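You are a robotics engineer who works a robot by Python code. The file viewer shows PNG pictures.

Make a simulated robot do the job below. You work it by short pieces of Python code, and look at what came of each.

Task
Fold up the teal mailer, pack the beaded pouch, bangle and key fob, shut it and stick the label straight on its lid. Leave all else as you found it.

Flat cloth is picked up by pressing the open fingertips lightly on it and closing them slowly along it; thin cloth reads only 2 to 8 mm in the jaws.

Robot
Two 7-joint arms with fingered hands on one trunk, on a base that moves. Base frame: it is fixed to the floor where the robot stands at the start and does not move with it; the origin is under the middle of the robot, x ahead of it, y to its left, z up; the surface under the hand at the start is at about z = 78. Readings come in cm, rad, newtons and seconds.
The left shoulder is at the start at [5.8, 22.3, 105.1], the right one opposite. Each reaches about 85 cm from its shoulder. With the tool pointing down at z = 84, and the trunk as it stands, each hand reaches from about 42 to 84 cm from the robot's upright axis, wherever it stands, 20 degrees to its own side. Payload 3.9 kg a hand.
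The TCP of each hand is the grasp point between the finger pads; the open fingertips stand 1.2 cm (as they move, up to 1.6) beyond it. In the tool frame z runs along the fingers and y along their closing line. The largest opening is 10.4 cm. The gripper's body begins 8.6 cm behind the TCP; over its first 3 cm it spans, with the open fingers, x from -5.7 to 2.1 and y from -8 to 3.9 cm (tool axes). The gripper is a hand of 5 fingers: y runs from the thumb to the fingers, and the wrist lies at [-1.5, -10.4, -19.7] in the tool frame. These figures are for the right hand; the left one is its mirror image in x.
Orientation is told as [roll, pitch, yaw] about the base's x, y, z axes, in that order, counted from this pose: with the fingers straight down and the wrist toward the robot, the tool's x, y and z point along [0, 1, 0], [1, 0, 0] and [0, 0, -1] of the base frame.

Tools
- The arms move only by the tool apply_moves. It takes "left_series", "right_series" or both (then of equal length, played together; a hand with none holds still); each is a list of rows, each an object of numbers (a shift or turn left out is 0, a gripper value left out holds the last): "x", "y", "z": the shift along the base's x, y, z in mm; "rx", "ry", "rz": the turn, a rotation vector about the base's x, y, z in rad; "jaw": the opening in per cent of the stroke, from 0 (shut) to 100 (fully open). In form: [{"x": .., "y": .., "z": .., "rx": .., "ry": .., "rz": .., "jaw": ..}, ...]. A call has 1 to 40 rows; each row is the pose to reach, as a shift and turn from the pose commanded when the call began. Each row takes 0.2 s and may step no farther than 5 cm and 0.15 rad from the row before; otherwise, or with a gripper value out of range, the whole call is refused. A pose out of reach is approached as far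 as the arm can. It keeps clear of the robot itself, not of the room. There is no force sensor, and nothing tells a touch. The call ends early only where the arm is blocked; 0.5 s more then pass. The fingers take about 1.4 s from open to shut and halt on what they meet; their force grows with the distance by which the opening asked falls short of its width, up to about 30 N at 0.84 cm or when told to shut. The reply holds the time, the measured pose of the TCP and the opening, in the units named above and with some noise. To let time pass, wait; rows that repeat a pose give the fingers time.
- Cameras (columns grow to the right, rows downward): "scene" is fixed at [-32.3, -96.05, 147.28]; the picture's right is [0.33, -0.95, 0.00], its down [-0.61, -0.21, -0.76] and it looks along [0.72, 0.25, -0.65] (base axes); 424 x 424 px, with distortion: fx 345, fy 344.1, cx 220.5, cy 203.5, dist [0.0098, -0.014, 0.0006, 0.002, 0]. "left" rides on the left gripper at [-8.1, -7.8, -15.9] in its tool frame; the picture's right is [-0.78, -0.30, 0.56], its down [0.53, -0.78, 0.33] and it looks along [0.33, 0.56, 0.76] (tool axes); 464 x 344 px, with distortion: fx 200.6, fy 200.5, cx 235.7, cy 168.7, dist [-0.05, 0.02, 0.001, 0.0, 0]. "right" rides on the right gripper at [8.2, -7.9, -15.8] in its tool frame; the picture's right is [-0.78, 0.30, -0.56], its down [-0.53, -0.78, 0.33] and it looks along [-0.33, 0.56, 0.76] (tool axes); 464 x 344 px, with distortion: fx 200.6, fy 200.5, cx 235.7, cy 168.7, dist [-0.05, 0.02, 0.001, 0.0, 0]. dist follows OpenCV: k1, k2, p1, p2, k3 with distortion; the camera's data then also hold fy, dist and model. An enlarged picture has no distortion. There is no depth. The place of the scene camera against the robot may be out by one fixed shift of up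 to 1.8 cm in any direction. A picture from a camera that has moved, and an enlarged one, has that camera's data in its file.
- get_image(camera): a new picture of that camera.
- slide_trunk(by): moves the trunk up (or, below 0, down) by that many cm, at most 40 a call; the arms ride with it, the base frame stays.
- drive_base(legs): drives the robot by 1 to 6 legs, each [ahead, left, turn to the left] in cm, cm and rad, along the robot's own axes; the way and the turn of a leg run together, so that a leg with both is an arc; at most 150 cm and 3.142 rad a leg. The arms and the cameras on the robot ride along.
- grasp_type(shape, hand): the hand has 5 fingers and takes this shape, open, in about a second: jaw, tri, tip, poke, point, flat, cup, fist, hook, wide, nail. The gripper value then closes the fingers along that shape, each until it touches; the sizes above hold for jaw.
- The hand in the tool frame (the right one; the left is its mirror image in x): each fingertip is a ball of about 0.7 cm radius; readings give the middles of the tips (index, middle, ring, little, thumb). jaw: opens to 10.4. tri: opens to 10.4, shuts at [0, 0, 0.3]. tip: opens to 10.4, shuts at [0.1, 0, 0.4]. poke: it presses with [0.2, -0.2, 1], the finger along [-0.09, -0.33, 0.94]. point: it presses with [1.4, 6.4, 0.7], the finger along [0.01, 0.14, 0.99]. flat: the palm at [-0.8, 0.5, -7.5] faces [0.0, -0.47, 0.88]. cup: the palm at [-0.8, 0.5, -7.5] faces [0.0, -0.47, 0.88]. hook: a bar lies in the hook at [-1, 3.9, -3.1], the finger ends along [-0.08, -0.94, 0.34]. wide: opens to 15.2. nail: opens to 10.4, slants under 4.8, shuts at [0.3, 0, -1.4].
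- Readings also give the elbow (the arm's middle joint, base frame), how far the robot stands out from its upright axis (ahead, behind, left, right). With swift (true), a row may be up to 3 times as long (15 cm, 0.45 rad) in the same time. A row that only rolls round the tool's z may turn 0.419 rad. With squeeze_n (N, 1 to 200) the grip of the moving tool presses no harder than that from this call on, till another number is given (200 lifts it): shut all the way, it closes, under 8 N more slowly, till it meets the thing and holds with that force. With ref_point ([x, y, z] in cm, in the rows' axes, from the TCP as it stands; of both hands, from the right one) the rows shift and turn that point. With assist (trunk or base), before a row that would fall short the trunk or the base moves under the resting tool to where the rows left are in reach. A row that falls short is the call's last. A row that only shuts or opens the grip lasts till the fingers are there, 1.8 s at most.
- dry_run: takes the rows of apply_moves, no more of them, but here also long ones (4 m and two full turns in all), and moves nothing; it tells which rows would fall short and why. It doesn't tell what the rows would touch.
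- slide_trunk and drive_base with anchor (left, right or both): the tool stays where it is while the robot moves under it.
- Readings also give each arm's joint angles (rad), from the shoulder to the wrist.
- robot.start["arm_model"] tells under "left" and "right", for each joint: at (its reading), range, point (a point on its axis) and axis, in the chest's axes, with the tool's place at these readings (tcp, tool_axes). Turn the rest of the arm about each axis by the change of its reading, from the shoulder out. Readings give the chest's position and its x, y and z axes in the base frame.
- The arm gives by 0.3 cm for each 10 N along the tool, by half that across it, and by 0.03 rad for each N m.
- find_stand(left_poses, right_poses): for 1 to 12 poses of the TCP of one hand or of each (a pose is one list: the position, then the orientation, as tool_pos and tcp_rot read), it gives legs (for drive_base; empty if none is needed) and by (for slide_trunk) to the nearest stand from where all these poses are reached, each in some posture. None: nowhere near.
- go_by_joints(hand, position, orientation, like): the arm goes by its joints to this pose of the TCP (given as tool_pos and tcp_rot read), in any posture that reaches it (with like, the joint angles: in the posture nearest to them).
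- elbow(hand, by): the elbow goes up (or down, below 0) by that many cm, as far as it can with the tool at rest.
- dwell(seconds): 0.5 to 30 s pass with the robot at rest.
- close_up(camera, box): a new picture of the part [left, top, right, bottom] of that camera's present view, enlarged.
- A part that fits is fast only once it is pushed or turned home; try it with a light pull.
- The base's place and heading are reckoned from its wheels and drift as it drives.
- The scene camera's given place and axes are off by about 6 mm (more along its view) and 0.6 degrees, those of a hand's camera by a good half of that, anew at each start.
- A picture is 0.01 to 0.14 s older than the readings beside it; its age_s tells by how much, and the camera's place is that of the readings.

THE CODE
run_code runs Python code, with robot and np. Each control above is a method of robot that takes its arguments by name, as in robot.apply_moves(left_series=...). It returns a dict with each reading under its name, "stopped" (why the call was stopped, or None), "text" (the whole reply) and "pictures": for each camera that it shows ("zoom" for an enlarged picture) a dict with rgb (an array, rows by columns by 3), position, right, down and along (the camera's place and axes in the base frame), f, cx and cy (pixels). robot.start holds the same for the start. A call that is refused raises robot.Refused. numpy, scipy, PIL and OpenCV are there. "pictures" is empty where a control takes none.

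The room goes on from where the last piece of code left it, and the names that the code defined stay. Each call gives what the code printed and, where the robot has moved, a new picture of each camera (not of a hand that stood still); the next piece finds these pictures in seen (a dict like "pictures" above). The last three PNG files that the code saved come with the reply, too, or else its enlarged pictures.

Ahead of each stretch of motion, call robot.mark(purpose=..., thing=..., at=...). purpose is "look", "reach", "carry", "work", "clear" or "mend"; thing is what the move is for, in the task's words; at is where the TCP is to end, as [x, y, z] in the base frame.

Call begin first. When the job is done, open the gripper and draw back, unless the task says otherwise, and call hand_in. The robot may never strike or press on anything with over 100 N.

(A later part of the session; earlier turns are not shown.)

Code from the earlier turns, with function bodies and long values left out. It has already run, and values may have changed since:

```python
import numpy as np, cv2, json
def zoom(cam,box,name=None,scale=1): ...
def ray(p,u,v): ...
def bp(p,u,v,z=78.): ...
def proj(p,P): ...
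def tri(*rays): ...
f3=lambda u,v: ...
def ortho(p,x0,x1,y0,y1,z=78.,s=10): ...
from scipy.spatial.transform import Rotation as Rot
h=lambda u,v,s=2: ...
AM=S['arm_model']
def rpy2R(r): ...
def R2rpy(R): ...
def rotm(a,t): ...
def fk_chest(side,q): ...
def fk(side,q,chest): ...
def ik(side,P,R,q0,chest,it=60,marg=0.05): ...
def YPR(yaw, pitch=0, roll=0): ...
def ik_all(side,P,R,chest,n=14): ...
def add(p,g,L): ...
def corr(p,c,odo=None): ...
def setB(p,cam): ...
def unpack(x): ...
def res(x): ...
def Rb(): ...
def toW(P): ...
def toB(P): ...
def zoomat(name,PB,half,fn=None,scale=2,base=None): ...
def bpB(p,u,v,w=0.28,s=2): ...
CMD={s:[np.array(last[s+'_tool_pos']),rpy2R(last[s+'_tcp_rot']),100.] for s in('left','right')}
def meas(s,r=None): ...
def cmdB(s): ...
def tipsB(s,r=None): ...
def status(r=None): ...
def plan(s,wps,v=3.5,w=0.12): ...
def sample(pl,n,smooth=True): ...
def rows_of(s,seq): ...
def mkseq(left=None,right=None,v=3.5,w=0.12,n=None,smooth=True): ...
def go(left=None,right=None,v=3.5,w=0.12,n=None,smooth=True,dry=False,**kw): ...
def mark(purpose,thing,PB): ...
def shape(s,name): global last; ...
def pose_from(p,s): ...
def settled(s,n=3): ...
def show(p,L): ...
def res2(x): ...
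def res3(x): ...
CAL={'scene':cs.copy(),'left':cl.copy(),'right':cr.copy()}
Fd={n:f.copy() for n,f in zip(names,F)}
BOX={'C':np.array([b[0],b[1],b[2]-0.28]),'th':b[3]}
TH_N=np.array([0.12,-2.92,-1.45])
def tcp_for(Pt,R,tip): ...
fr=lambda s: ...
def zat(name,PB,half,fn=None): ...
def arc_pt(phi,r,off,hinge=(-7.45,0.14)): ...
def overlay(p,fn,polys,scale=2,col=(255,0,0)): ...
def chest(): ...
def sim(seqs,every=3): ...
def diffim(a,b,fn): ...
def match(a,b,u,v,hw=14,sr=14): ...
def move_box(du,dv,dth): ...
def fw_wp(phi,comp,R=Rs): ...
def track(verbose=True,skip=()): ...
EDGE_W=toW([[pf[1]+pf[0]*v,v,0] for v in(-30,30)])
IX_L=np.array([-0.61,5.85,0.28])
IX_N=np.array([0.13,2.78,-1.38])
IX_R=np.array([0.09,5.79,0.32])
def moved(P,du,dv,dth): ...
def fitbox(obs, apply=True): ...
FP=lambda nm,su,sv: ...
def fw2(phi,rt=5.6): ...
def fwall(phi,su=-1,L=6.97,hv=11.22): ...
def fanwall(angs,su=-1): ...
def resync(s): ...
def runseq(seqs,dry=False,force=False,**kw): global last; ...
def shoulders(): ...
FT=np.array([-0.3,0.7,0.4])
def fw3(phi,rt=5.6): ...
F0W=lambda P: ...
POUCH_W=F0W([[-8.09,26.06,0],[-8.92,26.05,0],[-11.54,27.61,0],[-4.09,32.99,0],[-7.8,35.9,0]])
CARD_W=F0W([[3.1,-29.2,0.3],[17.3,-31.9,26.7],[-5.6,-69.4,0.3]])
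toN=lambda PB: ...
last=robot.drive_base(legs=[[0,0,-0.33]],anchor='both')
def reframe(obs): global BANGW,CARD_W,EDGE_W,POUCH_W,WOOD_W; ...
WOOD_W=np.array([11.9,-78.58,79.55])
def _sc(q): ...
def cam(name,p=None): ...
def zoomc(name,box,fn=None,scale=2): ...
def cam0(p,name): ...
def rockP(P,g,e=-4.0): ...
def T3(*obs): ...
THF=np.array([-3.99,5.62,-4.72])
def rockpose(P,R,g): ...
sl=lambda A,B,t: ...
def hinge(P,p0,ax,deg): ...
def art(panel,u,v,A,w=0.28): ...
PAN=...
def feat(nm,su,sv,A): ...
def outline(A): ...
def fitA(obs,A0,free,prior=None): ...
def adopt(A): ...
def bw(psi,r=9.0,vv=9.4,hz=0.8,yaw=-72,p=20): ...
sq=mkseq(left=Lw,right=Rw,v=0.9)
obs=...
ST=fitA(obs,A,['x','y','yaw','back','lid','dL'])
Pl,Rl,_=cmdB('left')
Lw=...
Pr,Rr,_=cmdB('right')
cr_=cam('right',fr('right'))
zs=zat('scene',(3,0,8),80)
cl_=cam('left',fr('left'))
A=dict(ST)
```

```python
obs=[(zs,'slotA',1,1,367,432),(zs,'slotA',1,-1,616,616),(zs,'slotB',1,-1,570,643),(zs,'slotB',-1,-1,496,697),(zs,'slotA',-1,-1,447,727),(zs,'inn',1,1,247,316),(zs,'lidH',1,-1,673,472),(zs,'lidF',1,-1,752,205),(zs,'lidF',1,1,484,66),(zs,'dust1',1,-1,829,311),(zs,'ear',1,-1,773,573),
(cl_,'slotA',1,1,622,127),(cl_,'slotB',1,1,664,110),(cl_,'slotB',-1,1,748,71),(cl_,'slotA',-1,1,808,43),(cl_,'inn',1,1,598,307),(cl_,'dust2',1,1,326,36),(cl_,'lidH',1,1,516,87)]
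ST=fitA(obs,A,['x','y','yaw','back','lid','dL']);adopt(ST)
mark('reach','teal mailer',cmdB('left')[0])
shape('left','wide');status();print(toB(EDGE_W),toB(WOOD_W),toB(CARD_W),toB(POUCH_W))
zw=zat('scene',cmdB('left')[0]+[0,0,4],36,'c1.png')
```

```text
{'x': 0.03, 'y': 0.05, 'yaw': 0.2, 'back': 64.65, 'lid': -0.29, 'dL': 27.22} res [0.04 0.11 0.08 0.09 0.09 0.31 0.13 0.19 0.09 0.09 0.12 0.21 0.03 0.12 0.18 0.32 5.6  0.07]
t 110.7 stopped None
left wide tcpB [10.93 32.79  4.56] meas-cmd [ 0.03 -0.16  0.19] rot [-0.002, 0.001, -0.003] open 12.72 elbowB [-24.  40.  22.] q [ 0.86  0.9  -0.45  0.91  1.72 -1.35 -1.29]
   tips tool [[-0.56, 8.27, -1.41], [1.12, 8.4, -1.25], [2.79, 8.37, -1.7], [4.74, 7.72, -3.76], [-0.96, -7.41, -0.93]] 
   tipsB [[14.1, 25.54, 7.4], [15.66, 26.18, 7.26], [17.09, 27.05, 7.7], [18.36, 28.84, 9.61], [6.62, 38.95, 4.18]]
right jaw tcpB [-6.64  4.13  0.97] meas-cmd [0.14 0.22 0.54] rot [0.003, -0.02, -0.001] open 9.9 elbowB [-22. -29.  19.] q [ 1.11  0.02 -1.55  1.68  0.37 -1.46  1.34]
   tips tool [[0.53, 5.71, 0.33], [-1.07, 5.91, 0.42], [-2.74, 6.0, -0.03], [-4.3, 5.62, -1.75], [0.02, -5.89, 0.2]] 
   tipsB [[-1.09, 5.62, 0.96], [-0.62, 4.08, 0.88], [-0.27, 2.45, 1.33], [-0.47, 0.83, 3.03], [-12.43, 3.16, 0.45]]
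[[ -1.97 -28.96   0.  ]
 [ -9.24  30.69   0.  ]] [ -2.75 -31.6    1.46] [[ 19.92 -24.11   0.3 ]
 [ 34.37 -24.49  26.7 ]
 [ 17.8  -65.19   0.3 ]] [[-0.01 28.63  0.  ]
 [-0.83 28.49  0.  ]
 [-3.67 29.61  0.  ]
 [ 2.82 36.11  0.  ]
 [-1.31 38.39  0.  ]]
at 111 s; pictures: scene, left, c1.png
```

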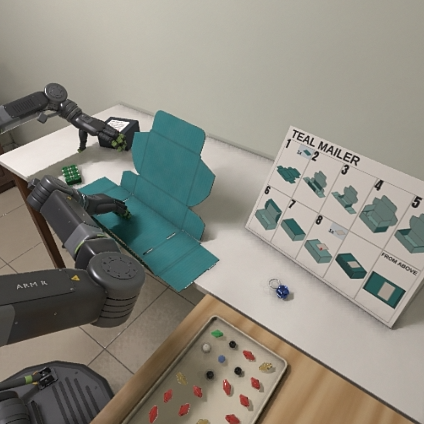

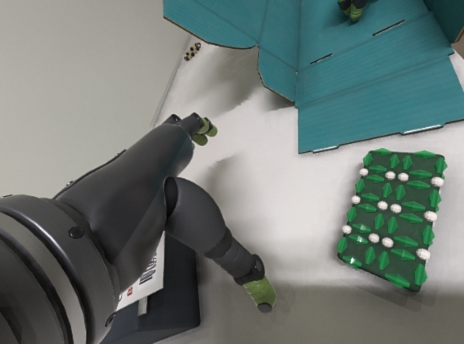

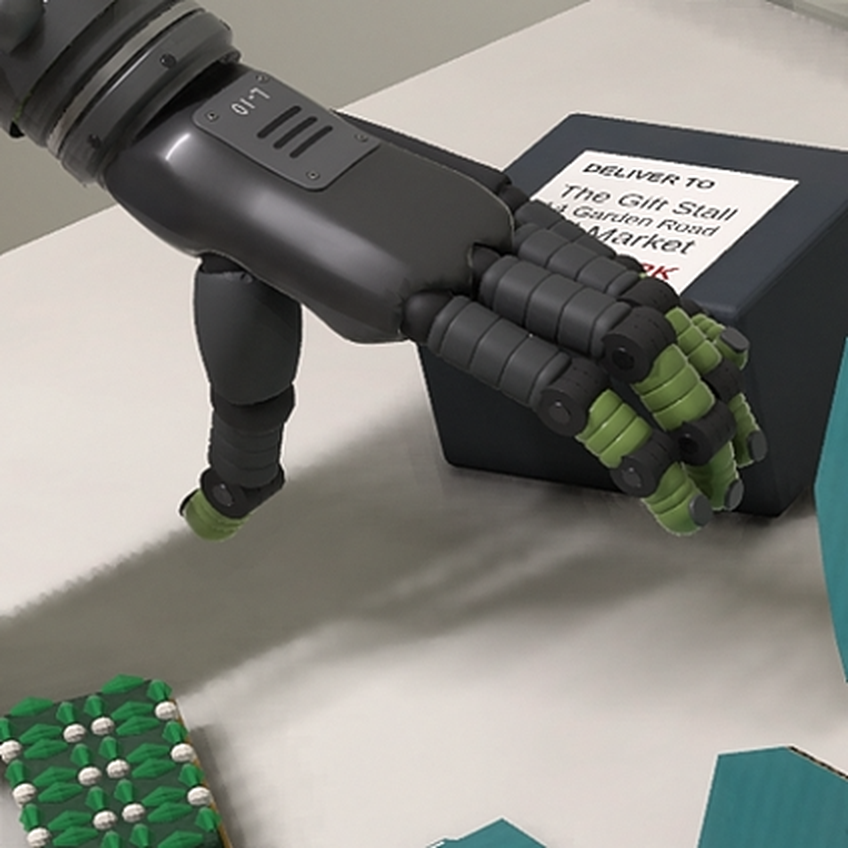

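```python
status()
import inspect
print(ST); print(BOX)
from PIL import Image
for c in ['scene','left','right']:
    p=robot.get_image(camera=c)['pictures'][c]
    seen[c]=p
    Image.fromarray(p['rgb']).resize((p['rgb'].shape[1]*2,p['rgb'].shape[0]*2),Image.LANCZOS).save(f'/tmp/{c}.png')
```

```text
t 110.7 stopped None
left wide tcpB [10.93 32.79  4.56] meas-cmd [ 0.03 -0.16  0.19] rot [-0.002, 0.001, -0.003] open 12.72 elbowB [-24.  40.  22.] q [ 0.86  0.9  -0.45  0.91  1.72 -1.35 -1.29]
   tips tool [[-0.56, 8.27, -1.41], [1.12, 8.4, -1.25], [2.79, 8.37, -1.7], [4.74, 7.72, -3.76], [-0.96, -7.41, -0.93]] 
   tipsB [[14.1, 25.54, 7.4], [15.66, 26.18, 7.26], [17.09, 27.05, 7.7], [18.36, 28.84, 9.61], [6.62, 38.95, 4.18]]
right jaw tcpB [-6.64  4.13  0.97] meas-cmd [0.14 0.22 0.54] rot [0.003, -0.02, -0.001] open 9.9 elbowB [-22. -29.  19.] q [ 1.11  0.02 -1.55  1.68  0.37 -1.46  1.34]
   tips tool [[0.53, 5.71, 0.33], [-1.07, 5.91, 0.42], [-2.74, 6.0, -0.03], [-4.3, 5.62, -1.75], [0.02, -5.89, 0.2]] 
   tipsB [[-1.09, 5.62, 0.96], [-0.62, 4.08, 0.88], [-0.27, 2.45, 1.33], [-0.47, 0.83, 3.03], [-12.43, 3.16, 0.45]]
<lambda> (s)
{'back': np.float64(64.64715901400089), 'front': 70, 'x': 0.0, 'y': 0.0, 'z': 0, 'yaw': 0.0, 'pitch': 0, 'roll': 0, 'lid': np.float64(-0.28945083726320786), 'dL': np.float64(27.22269305206173), 'beL': 0, 'oL': np.float64(-0.8685189478372256), 'oR': np.float64(-1.2294013354054278)}
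{'C': array([ 27.15, -49.78,  78.09]), 'th': np.float64(-0.4149410645443421)}
at 111 s; pictures: scene.png, left.png, right.png
```

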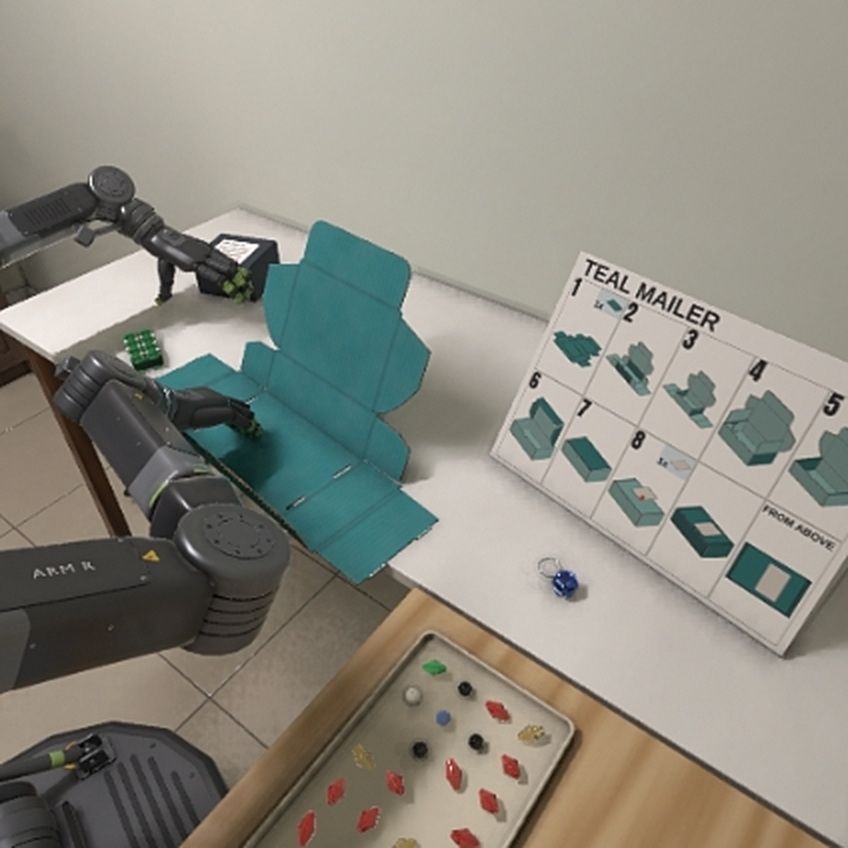

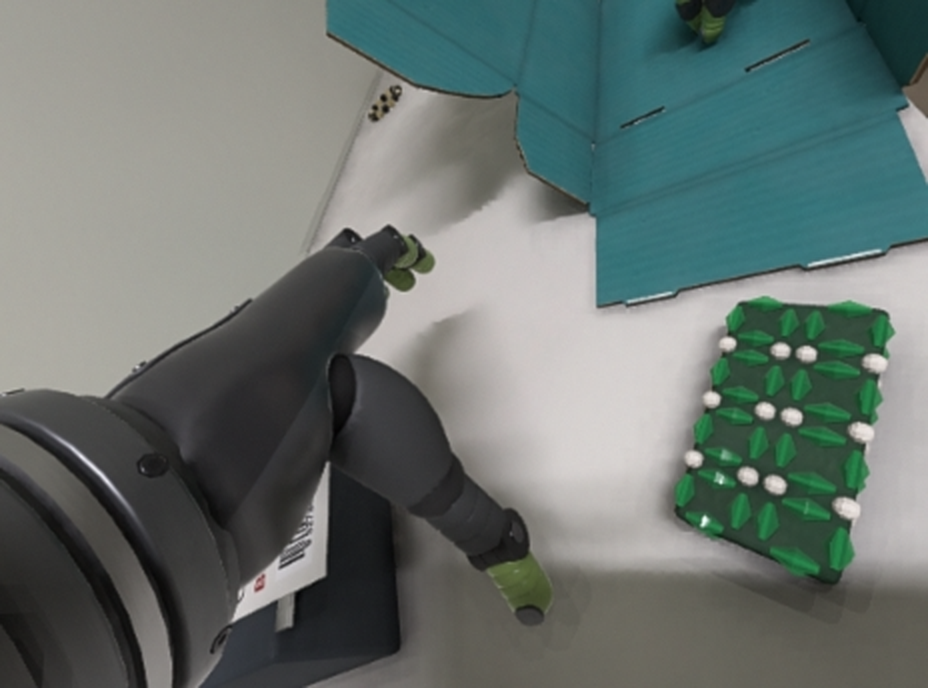

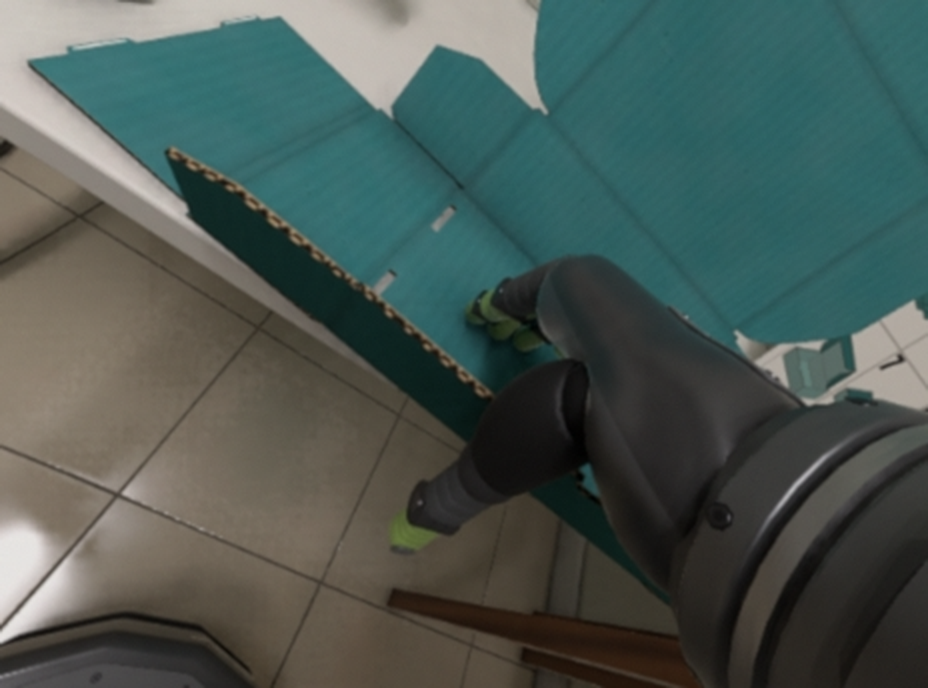

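```python
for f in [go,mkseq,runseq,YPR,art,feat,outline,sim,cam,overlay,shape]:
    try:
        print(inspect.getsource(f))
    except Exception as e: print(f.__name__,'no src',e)
ST['dL']=0;ST['lid']=0;ST['oL']=0;ST['oR']=0
o=outline(ST)
print(type(o),len(o), np.array(o[0]).round(1))
print(np.round(YPR(0,0,0),2)); print(np.round(YPR(30,0,0),2)); print(np.round(YPR(0,30,0),2)); print(np.round(YPR(0,0,30),2))
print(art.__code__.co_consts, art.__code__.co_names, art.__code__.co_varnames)
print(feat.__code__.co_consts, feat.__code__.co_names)
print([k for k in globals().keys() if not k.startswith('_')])
```

```text
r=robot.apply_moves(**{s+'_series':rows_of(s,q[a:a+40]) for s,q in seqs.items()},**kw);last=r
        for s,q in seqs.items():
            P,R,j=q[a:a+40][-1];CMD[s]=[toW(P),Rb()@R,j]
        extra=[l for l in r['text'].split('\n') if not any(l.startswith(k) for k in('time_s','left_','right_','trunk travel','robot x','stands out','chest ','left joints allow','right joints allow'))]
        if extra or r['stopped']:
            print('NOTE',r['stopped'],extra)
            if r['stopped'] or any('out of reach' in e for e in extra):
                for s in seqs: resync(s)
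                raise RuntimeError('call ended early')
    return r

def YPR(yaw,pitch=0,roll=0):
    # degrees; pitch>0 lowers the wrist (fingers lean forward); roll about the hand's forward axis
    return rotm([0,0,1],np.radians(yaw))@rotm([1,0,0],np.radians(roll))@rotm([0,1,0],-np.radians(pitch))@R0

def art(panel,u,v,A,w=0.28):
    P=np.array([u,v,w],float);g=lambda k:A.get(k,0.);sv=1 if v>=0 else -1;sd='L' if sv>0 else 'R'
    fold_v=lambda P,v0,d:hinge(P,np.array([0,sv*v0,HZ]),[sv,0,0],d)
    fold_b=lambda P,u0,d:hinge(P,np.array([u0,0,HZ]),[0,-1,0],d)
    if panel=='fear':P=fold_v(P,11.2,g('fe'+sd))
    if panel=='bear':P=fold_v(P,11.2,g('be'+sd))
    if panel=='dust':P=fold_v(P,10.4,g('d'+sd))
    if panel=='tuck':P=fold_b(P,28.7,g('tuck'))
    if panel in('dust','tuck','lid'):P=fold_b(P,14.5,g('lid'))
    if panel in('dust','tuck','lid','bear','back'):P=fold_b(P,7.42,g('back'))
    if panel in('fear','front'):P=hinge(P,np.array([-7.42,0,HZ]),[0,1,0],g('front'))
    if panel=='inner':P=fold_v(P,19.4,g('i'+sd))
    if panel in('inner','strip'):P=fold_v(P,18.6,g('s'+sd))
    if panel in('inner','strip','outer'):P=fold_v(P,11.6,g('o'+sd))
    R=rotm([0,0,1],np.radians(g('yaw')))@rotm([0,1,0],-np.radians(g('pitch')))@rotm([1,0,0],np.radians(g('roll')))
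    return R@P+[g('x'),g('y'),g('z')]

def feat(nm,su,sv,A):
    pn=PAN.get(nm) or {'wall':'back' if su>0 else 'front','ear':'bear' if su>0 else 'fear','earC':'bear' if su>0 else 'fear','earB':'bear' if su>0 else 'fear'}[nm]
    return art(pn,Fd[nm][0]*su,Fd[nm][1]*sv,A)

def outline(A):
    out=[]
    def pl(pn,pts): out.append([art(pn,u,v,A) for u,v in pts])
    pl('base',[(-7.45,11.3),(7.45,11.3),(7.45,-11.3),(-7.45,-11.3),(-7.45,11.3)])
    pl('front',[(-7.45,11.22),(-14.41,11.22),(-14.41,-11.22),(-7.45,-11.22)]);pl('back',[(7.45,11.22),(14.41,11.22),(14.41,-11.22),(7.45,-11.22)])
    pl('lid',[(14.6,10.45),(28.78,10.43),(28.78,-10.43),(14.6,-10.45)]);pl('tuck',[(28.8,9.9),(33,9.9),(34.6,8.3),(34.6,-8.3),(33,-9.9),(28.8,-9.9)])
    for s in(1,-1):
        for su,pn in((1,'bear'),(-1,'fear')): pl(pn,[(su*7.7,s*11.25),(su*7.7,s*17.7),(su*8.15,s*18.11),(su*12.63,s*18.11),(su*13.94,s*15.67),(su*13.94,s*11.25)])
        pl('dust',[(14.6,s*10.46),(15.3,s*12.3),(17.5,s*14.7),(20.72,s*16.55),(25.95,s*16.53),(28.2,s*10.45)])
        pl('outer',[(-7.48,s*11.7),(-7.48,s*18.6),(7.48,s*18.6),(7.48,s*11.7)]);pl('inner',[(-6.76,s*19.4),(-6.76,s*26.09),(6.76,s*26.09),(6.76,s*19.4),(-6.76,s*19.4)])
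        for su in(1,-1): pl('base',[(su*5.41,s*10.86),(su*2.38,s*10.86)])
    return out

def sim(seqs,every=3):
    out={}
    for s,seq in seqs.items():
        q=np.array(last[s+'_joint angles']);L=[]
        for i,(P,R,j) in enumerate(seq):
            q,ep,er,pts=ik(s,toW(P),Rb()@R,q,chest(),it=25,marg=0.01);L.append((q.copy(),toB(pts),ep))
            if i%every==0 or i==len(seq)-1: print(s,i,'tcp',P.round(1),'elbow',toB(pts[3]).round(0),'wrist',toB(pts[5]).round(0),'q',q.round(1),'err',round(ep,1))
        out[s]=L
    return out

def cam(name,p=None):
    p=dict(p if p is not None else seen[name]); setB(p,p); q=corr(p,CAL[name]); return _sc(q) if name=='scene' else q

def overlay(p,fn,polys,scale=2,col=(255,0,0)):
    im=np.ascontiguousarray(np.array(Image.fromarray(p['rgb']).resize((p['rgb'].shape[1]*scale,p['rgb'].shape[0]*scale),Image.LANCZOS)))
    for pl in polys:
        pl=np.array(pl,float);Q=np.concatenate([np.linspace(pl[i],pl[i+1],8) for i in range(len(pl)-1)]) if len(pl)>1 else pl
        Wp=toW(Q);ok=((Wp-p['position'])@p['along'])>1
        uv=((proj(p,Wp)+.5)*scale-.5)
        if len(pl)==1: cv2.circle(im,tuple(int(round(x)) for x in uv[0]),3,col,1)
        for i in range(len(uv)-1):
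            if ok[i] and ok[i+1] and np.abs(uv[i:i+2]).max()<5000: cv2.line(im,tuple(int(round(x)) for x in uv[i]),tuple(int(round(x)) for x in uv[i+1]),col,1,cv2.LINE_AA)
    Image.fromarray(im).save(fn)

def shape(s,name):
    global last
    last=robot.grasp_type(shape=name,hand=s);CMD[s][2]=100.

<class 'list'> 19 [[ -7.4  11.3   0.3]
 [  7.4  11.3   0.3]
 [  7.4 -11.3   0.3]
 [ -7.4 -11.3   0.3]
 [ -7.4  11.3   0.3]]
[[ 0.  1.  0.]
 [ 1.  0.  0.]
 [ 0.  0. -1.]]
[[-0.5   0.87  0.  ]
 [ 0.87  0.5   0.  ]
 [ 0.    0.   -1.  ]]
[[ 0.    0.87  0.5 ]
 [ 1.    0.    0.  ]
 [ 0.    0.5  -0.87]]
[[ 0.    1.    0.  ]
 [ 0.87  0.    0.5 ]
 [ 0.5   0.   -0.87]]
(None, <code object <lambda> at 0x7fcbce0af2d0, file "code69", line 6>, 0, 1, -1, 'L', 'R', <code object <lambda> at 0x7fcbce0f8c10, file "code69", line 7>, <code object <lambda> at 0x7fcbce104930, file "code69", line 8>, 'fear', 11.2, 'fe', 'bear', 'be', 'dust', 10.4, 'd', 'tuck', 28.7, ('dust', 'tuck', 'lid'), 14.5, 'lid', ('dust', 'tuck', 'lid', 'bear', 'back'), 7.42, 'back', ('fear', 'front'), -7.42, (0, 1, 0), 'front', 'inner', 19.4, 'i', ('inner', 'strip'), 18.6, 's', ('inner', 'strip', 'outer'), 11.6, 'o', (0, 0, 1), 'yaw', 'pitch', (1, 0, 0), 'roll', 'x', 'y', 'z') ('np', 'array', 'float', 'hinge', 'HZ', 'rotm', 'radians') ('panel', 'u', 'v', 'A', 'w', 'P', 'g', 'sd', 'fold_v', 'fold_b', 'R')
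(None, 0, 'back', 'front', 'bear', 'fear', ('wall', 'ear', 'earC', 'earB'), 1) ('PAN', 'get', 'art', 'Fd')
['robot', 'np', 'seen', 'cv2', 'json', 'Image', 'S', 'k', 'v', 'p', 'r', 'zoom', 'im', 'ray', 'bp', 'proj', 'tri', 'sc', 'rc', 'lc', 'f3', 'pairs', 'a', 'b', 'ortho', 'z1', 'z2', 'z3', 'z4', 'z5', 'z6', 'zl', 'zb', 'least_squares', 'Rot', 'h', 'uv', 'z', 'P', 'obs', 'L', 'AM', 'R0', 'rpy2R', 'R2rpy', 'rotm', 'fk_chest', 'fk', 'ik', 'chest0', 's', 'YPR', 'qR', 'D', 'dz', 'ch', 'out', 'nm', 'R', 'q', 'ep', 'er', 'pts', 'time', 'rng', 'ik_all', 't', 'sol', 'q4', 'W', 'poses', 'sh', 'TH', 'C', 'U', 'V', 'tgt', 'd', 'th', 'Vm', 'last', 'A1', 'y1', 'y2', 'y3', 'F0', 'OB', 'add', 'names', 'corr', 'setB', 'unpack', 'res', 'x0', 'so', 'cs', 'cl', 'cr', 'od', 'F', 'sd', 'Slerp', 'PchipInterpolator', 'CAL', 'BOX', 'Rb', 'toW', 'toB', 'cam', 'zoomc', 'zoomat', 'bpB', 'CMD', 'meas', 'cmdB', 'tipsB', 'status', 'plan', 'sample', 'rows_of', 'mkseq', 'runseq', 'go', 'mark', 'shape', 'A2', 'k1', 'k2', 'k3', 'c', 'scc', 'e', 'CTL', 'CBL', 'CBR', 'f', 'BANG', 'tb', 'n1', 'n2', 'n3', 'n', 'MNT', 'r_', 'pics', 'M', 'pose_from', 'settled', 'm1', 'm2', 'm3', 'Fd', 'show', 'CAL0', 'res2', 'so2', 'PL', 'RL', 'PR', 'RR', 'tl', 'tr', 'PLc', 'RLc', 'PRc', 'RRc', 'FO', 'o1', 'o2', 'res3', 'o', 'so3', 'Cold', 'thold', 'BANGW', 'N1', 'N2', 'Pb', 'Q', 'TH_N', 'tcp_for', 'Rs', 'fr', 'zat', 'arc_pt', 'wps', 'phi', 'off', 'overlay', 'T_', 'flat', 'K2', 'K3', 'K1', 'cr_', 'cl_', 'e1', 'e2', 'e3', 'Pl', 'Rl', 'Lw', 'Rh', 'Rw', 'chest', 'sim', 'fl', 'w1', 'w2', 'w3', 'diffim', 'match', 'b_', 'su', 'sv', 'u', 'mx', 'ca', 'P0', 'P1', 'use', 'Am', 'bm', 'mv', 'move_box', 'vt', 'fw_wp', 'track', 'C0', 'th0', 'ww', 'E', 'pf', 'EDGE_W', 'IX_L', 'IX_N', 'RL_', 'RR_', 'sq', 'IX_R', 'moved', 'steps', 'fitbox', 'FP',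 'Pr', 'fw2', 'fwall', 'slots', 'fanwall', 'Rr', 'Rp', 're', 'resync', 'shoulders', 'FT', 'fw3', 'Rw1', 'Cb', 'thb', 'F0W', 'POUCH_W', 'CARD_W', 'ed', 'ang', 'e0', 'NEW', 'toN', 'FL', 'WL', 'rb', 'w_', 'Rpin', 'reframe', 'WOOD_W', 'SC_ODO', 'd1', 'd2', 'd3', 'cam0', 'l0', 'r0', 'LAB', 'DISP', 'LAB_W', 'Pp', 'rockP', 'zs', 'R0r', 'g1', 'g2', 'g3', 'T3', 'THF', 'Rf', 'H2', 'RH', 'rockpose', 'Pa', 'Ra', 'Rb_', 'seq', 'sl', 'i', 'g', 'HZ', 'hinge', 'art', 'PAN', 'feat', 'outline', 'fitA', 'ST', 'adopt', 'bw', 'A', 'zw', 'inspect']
at 111 s; pictures: none, as the robot has not moved
```

```python
print(Fd); print(PAN)
for c in ['scene','left','right']:
    overlay(cam(c),f'/tmp/o_{c}.png',outline(ST))
```

```text
{'slit': array([ 7.55, 11.27]), 'out': array([ 7.48, 18.65]), 'inn': array([ 6.76, 26.09]), 'wall': array([14.41, 11.22]), 'ear': array([12.63, 18.11]), 'lidH': array([14.6 , 10.46]), 'lidF': array([28.78, 10.43]), 'dust1': array([25.95, 16.53]), 'dust2': array([20.72, 16.55]), 'slotA': array([ 5.41, 10.85]), 'slotB': array([ 2.38, 10.87]), 'earC': array([13.94, 15.67]), 'notch': array([14.42,  1.13]), 'earB': array([ 8.15, 18.11])}
{'slit': 'base', 'slotA': 'base', 'slotB': 'base', 'out': 'outer', 'inn': 'inner', 'lidH': 'lid', 'lidF': 'lid', 'dust1': 'dust', 'dust2': 'dust', 'notch': 'front'}
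at 111 s; pictures: o_scene.png, o_left.png, o_right.png
```

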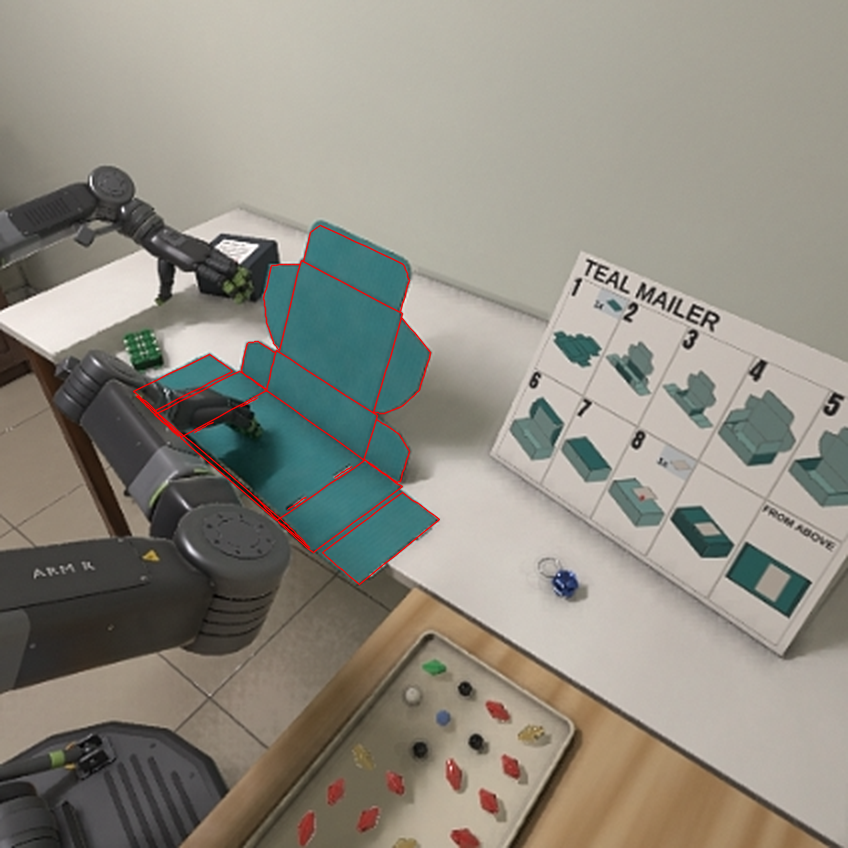

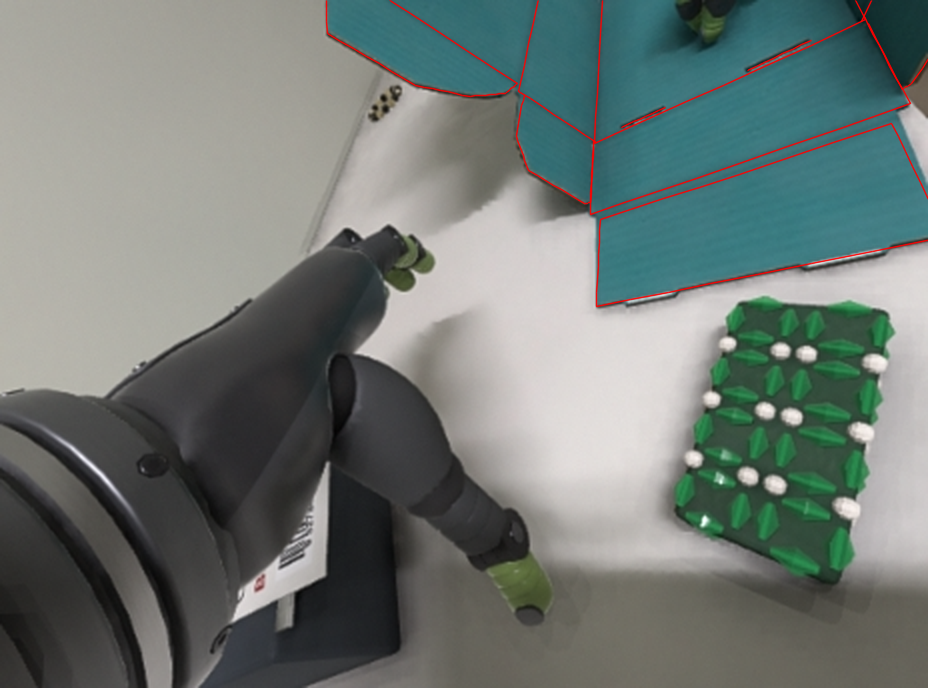

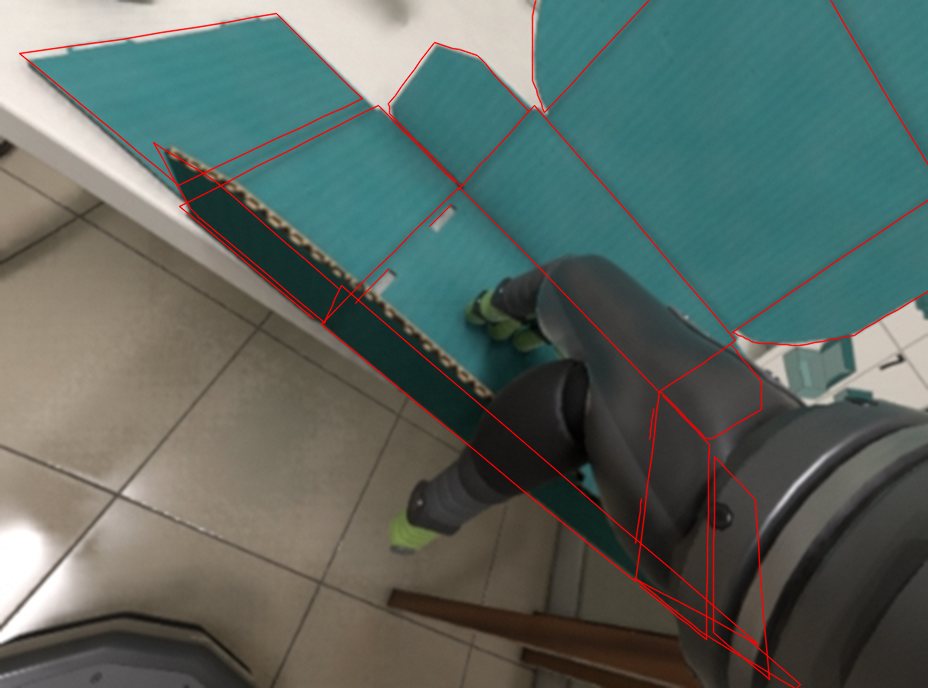

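```python
print('IX_N',IX_N,'IX_L',IX_L,'IX_R',IX_R,'FT',FT,'TH_N',TH_N)
cr=fr('right');P,R=meas('right')
def bpt(c,px,py,x0,P,R):
    o,d=ray(c,*h(px,py));o=R.T@(o-P);d=R.T@d;t=(x0-o[0])/d[0];return (o+t*d).round(2),round(t,1)
for nm,px,py,x0 in [('itip',483,310,.55),('iDIP',505,297,.6),('imid',535,290,.7),('iPIP',575,292,.8),('iprox',630,335,.9),('iMCP',690,400,1.0),('ttip',405,535,0),('tIP',440,505,0),('tm',470,475,0),('tMCP',520,440,0),('tb',560,410,0),('t_in1',495,398,0),('t_in2',540,365,0),('t_in3',475,440,0)]:
    print(nm,*bpt(cr,px,py,x0,P,R))
A=fitA([(cr,'ear',-1,1,171,151),(cr,'ear',1,1,437,47)],ST,['front','back'])
print(last['text'])
import os;print(sorted(os.listdir('/tmp'))[:200]); print(os.getcwd(), sorted(os.listdir('.'))[:200])
```

```text
IX_N [ 0.13  2.78 -1.38] IX_L [-0.61  5.85  0.28] IX_R [0.09 5.79 0.32] FT [-0.3  0.7  0.4] TH_N [ 0.12 -2.92 -1.45]
itip [0.55 6.79 1.22] 23.8
iDIP [ 0.6   6.54 -1.04] 22.0
imid [ 0.7   5.27 -3.95] 19.2
iPIP [ 0.8   3.3  -6.94] 16.1
iprox [ 0.9  -0.18 -9.82] 12.2
iMCP [  1.    -2.83 -11.63] 9.7
ttip [ 0.   -5.78  1.76] 19.5
tIP [ 0.   -4.49 -0.44] 17.8
tm [ 0.   -3.32 -2.04] 16.7
tMCP [ 0.   -2.2  -4.69] 15.0
tb [ 0.   -1.37 -6.47] 14.0
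t_in1 [ 0.    0.2  -2.14] 17.9
t_in2 [ 0.    1.08 -4.77] 16.4
t_in3 [ 0.   -1.73 -1.57] 17.6
{'front': 70.52, 'back': 79.48} res [0.11 0.35]
time_s: 110.7
left_tool_pos: [50.37, -24.18, 82.65]
left_tcp_rot: [-0.002, -0.176, -1.503]
left_opening: 12.72
left_shape: wide
left_fingertips: [[-0.56, 8.27, -1.41], [1.12, 8.4, -1.25], [2.79, 8.37, -1.7], [4.74, 7.72, -3.76], [-0.96, -7.41, -0.93]]
left_joint angles: [0.855, 0.904, -0.449, 0.908, 1.721, -1.346, -1.292]
left_elbow: [21.31, -3.56, 100.13]
right_tool_pos: [22.74, -43.32, 79.06]
right_tcp_rot: [0.0, -0.055, -0.245]
right_opening: 9.9
right_shape: jaw
right_fingertips: [[0.53, 5.71, 0.33], [-1.07, 5.91, 0.42], [-2.74, 6.0, -0.03], [-4.3, 5.62, -1.75], [0.02, -5.89, 0.2]]
right_joint angles: [1.114, 0.021, -1.546, 1.682, 0.368, -1.459, 1.339]
right_elbow: [-4.76, -67.87, 97.34]
trunk travel left (down, up): [-25.4, 13.7]
robot x, y, heading: [-20.58, -33.65, -0.56]
stands out: [63.6, 39.2, 63.8, 27.9]
chest position: [-20.86, -32.73, 113.88]
chest axes: [[0.8441, -0.5318, -0.069], [0.5329, 0.8462, -0.0019], [0.0594, -0.0351, 0.9976]]
['left.png', 'o_left.png', 'o_right.png', 'o_scene.png', 'right.png', 'scene.png']
/workdir/runs/start0 ['.link', '.mark', '.new', '.shown', 'blank.png', 'c1.png', 'c2.png', 'c3.png', 'card.png', 'left3.png', 'now.json', 'o1.png', 'o2.png', 'o3.png', 'pics', 'printed.txt', 'right3.png', 'scene3.png']
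at 111 s; pictures: none, as the robot has not moved
```

```python
ST['front']=70.5
def pad(seqs):
    n=max(len(q) for q in seqs.values())
    return {s:list(q)+[q[-1]]*(n-len(q)) for s,q in seqs.items()}
def seq1(s,wps,**k): return mkseq(**{s:wps},**k)[s]
print([np.round(x,2) for x in AM['right']['range']])
print(cmdB('right')[0], cmdB('left')[0])
sR=seq1('right',[((-7.1,3.3,2.4),YPR(11,2),100,1.5),((-7.3,-13.3,2.4),YPR(24,2),100,3.5),((-7.1,-14.5,1.5),YPR(25,2),100,1.5),((-7.1,-14.5,0.5),YPR(25,2),100,0.7)])
sL=seq1('left',[((4,30,7),YPR(-48,6),100),((-6.3,23,5),YPR(-30,2),100),((-7.3,13,2.8),YPR(-25,2),100),((-6.9,6,2.4),YPR(-25,2),100,2.5),((-4.9,5,1.7),YPR(-25,2),100,1.0),((-4.9,5,0.4),YPR(-25,2),100,0.7)])
print(len(sR),len(sL))
sq=pad({'right':sR,'left':sL});o=sim(sq);runseq(sq,dry=True)
```

```text
[array([-1.15,  2.97]), array([-0.4 ,  2.57]), array([-2.57,  2.57]), array([0.03, 2.51]), array([-2.86,  2.86]), array([-2.01,  2.01]), array([-3.,  3.])]
[-6.78  3.92  0.43] [10.9  32.94  4.38]
10 17
right 0 tcp [-6.9  3.8  1.3] elbow [-22. -30.  19.] wrist [-18.   0.  21.] q [ 1.1  0.  -1.5  1.7  0.4 -1.5  1.3] err 0.0
right 3 tcp [-7.2 -2.5  2.4] elbow [-23. -37.  21.] wrist [-17.  -7.  22.] q [ 1.2  0.3 -1.5  1.9  0.5 -1.4  1.2] err 0.0
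right 6 tcp [ -7.3 -13.4   2.4] elbow [-28. -47.  24.] wrist [-17. -19.  22.] q [ 1.2  0.6 -1.5  2.   0.6 -1.1  1. ] err 0.0
right 9 tcp [ -7.1 -14.5   0.5] elbow [-29. -48.  23.] wrist [-17. -21.  20.] q [ 1.2  0.7 -1.5  2.   0.6 -1.   0.9] err 0.0
right 12 tcp [ -7.1 -14.5   0.5] elbow [-29. -48.  23.] wrist [-17. -21.  20.] q [ 1.2  0.7 -1.5  2.   0.6 -1.   0.9] err 0.0
right 15 tcp [ -7.1 -14.5   0.5] elbow [-29. -48.  23.] wrist [-17. -21.  20.] q [ 1.2  0.7 -1.5  2.   0.6 -1.   0.9] err 0.0
right 16 tcp [ -7.1 -14.5   0.5] elbow [-29. -48.  23.] wrist [-17. -21.  20.] q [ 1.2  0.7 -1.5  2.   0.6 -1.   0.9] err 0.0
left 0 tcp [ 9.4 32.4  5.2] elbow [-26.  42.  22.] wrist [ 4. 45. 23.] q [ 0.8  1.  -0.4  1.1  1.7 -1.3 -1.1] err 0.0
left 3 tcp [-0.1 28.1  6.7] elbow [-36.  49.  28.] wrist [-8. 37. 25.] q [ 0.3  1.4 -0.3  1.8  1.6 -0.8 -0.4] err 0.0
left 6 tcp [-6.6 21.4  4.6] elbow [-37.  49.  29.] wrist [-16.  28.  24.] q [ 0.1  1.4 -0.4  2.2  0.9 -0.8  0.5] err 0.0
left 9 tcp [-7.3 11.2  2.7] elbow [-33.  42.  16.] wrist [-17.  17.  22.] q [ 0.3  0.9 -0.6  2.3  0.6 -1.2  0.6] err 0.0
left 12 tcp [-6.3  5.5  2.2] elbow [-30.  37.  12.] wrist [-16.  12.  22.] q [ 0.4  0.7 -0.7  2.2  0.4 -1.4  0.6] err 0.0
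left 15 tcp [-4.9  5.   0.8] elbow [-30.  36.  12.] wrist [-14.  11.  20.] q [ 0.5  0.7 -0.7  2.1  0.4 -1.3  0.6] err 0.0
left 16 tcp [-4.9  5.   0.4] elbow [-30.  36.  12.] wrist [-14.  11.  20.] q [ 0.4  0.7 -0.7  2.1  0.4 -1.3  0.6] err 0.0
DRY 17 every row is in reach
at 111 s; pictures: scene
```

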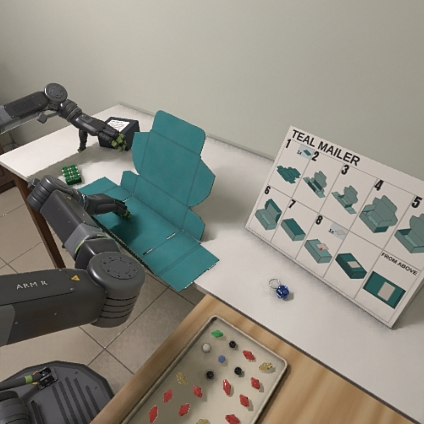

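```python
mark('reach','teal mailer (hold base, right ears)',(-4.9,5,0.4))
shape('left','jaw')
runseq(sq);status()
cr=fr('right');cl=fr('left');cs=fr('scene')
A=dict(ST);A['front']=87
for n_,c in(('scene',cs),('left',cl),('right',cr)): overlay(c,f'o_{n_}.png',outline(A))
```

```text
t 115.6 stopped None
left jaw tcpB [-4.93  4.82  0.88] meas-cmd [-0.03 -0.18  0.48] rot [-0.006, -0.017, 0.002] open 9.32 elbowB [-30.  36.  12.] q [ 0.44  0.7  -0.69  2.15  0.41 -1.31  0.63]
   tips tool [[-0.63, 5.94, 0.21], [1.1, 5.9, 0.24], [2.67, 5.97, 0.03], [4.25, 5.72, -1.9], [-0.07, -5.88, 0.17]] 
   tipsB [[0.2, 1.75, 0.99], [0.89, 3.34, 0.96], [1.6, 4.73, 1.18], [1.95, 6.31, 3.09], [-10.28, 7.22, 0.4]]
right jaw tcpB [ -6.96 -14.68   0.92] meas-cmd [ 0.14 -0.18  0.42] rot [0.006, -0.018, -0.002] open 9.92 elbowB [-29. -48.  23.] q [ 1.16  0.65 -1.53  2.01  0.56 -1.04  0.95]
   tips tool [[0.53, 5.71, 0.33], [-1.12, 6.05, 0.41], [-2.74, 6.0, -0.03], [-4.3, 5.62, -1.75], [0.02, -5.89, 0.2]] 
   tipsB [[-1.99, -11.8, 0.9], [-0.99, -13.15, 0.84], [-0.37, -14.65, 1.28], [-0.15, -16.26, 2.98], [-12.29, -17.13, 0.41]]
at 117 s; pictures: scene, right, left, o_scene.png, o_left.png, o_right.png
```

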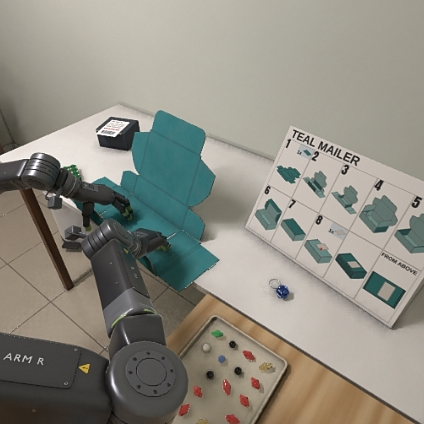

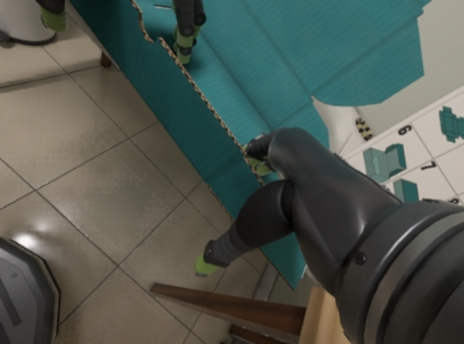

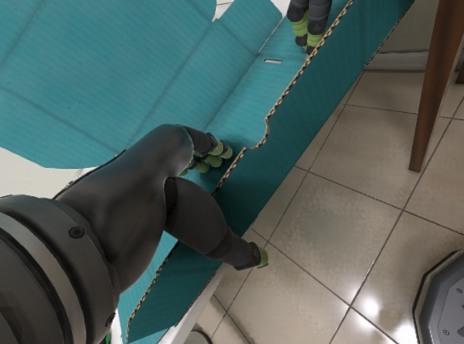

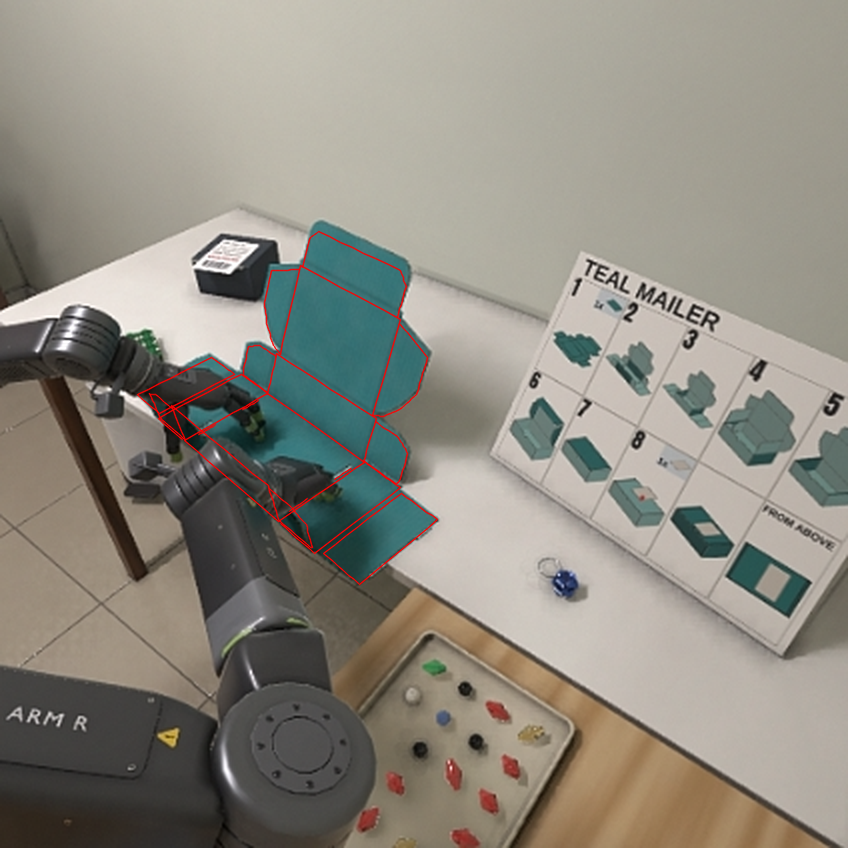

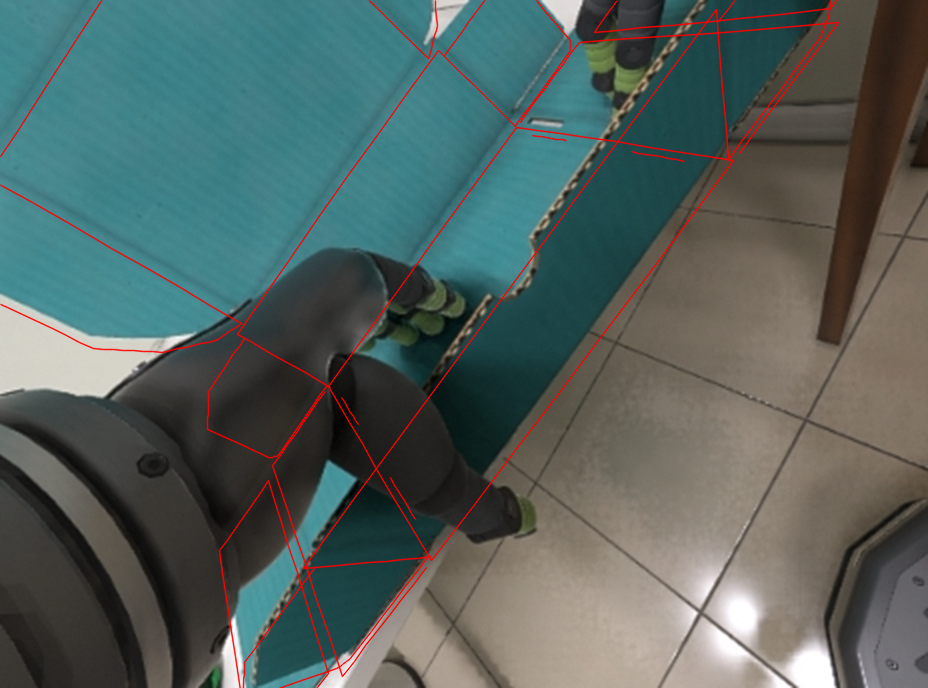

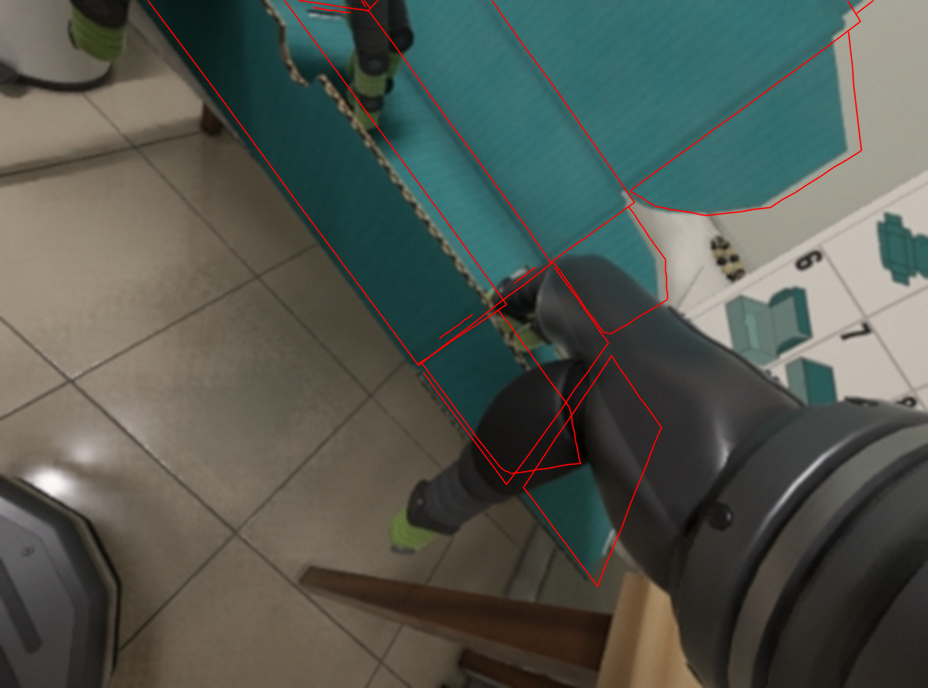

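```python
cr=fr('right');cl=fr('left')
def up(c,fn,s=2): Image.fromarray(c['rgb']).resize((c['rgb'].shape[1]*s,c['rgb'].shape[0]*s),Image.LANCZOS).save(fn)
obs=[(cl,'notch',-1,-1,535,240),(cl,'notch',-1,1,489,296),(cl,'slotA',1,-1,530,122),(cl,'slotB',1,-1,561,124),(cr,'notch',-1,-1,322,77),(cr,'dust2',1,-1,765,207),(cr,'dust1',1,-1,848,150),(cr,'inn',-1,-1,597,583),(cr,'slit',-1,-1,420,368),(cr,'slotA',1,1,349,13),(cr,'slotB',1,1,310,12),
 (cs,'inn',1,-1,439,520),(cs,'inn',-1,-1,360,584),(cs,'dust1',1,-1,431,352),(cs,'inn',1,1,211,354)]
A=fitA(obs,A,['x','y','yaw','front','back'])
for n_,c in(('left',cl),('right',cr)): overlay(c,f'o_{n_}.png',outline(A))
for s in('left','right'):
    P,R,sd_=settled(s,3);print(s,toB(P).round(2),np.round(Rot.from_matrix(Rb().T@R@CMD[s][1].T@Rb()).as_rotvec(),3))
```

```text
{'x': 0.09, 'y': -0.07, 'yaw': 0.51, 'front': 83.28, 'back': 62.03} res [0.88 0.99 0.78 0.89 0.12 0.07 0.14 0.15 0.05 0.05 0.16 0.27 0.22 0.49 0.58]
left [-5.01  4.67  0.96] [-0.01 -0.02 -0.  ]
right [ -6.94 -14.46   1.01] [ 0.01 -0.02 -0.  ]
at 124 s; pictures: o_left.png, o_right.png
```

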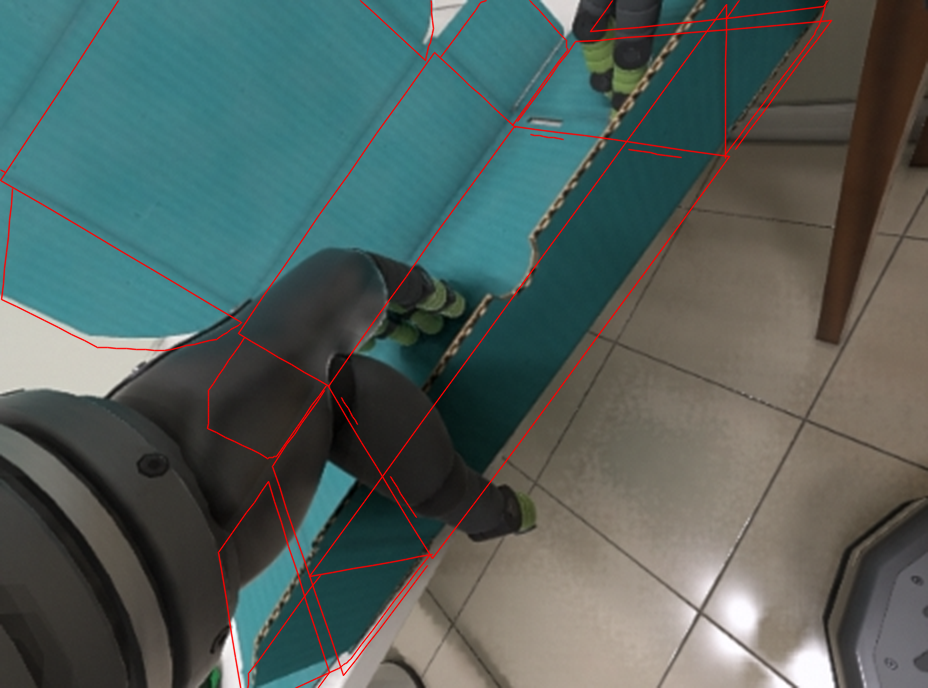

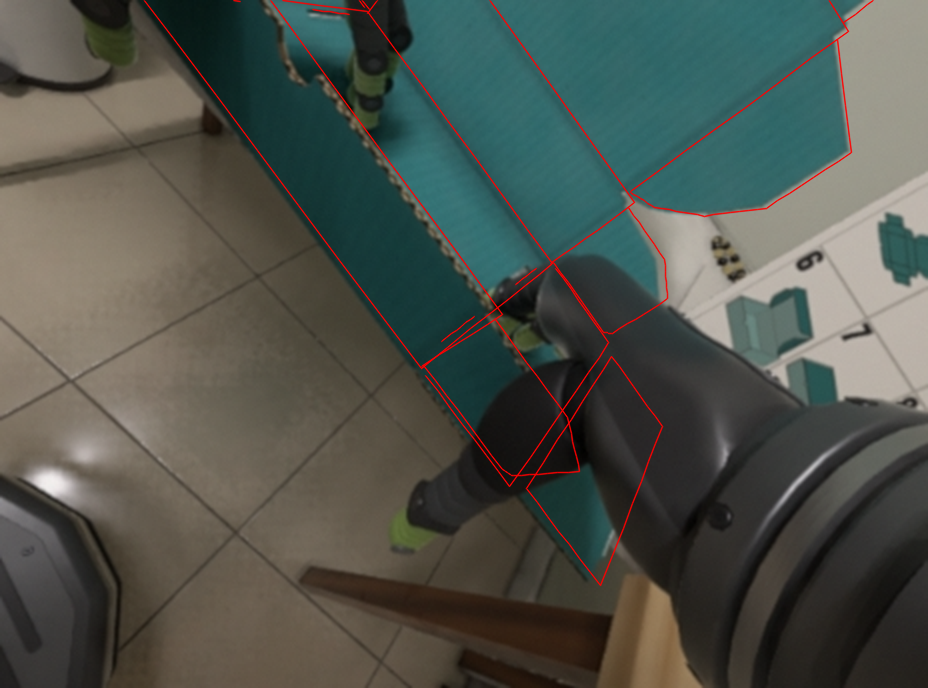

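```python
def tipov(c,fn,extra=[],s=2):
    overlay(c,fn,[[t] for s_ in('left','right') for t in tipsB(s_)]+extra,scale=s)
zr=zoomc('right',(20,0,220,148));tipov(zr,'c1.png',outline(A))
zl=zoomc('left',(200,0,400,148));tipov(zl,'c2.png',outline(A))
print(CAL)
```

```text
{'scene': array([ 0.49,  1.63,  1.89,  0.01,  0.  , -0.01]), 'left': array([ 0.13,  0.63, -0.16, -0.  ,  0.  ,  0.01]), 'right': array([ 0.57,  0.28, -0.22,  0.  ,  0.  , -0.  ])}
at 127 s; pictures: c1.png, c2.png
```

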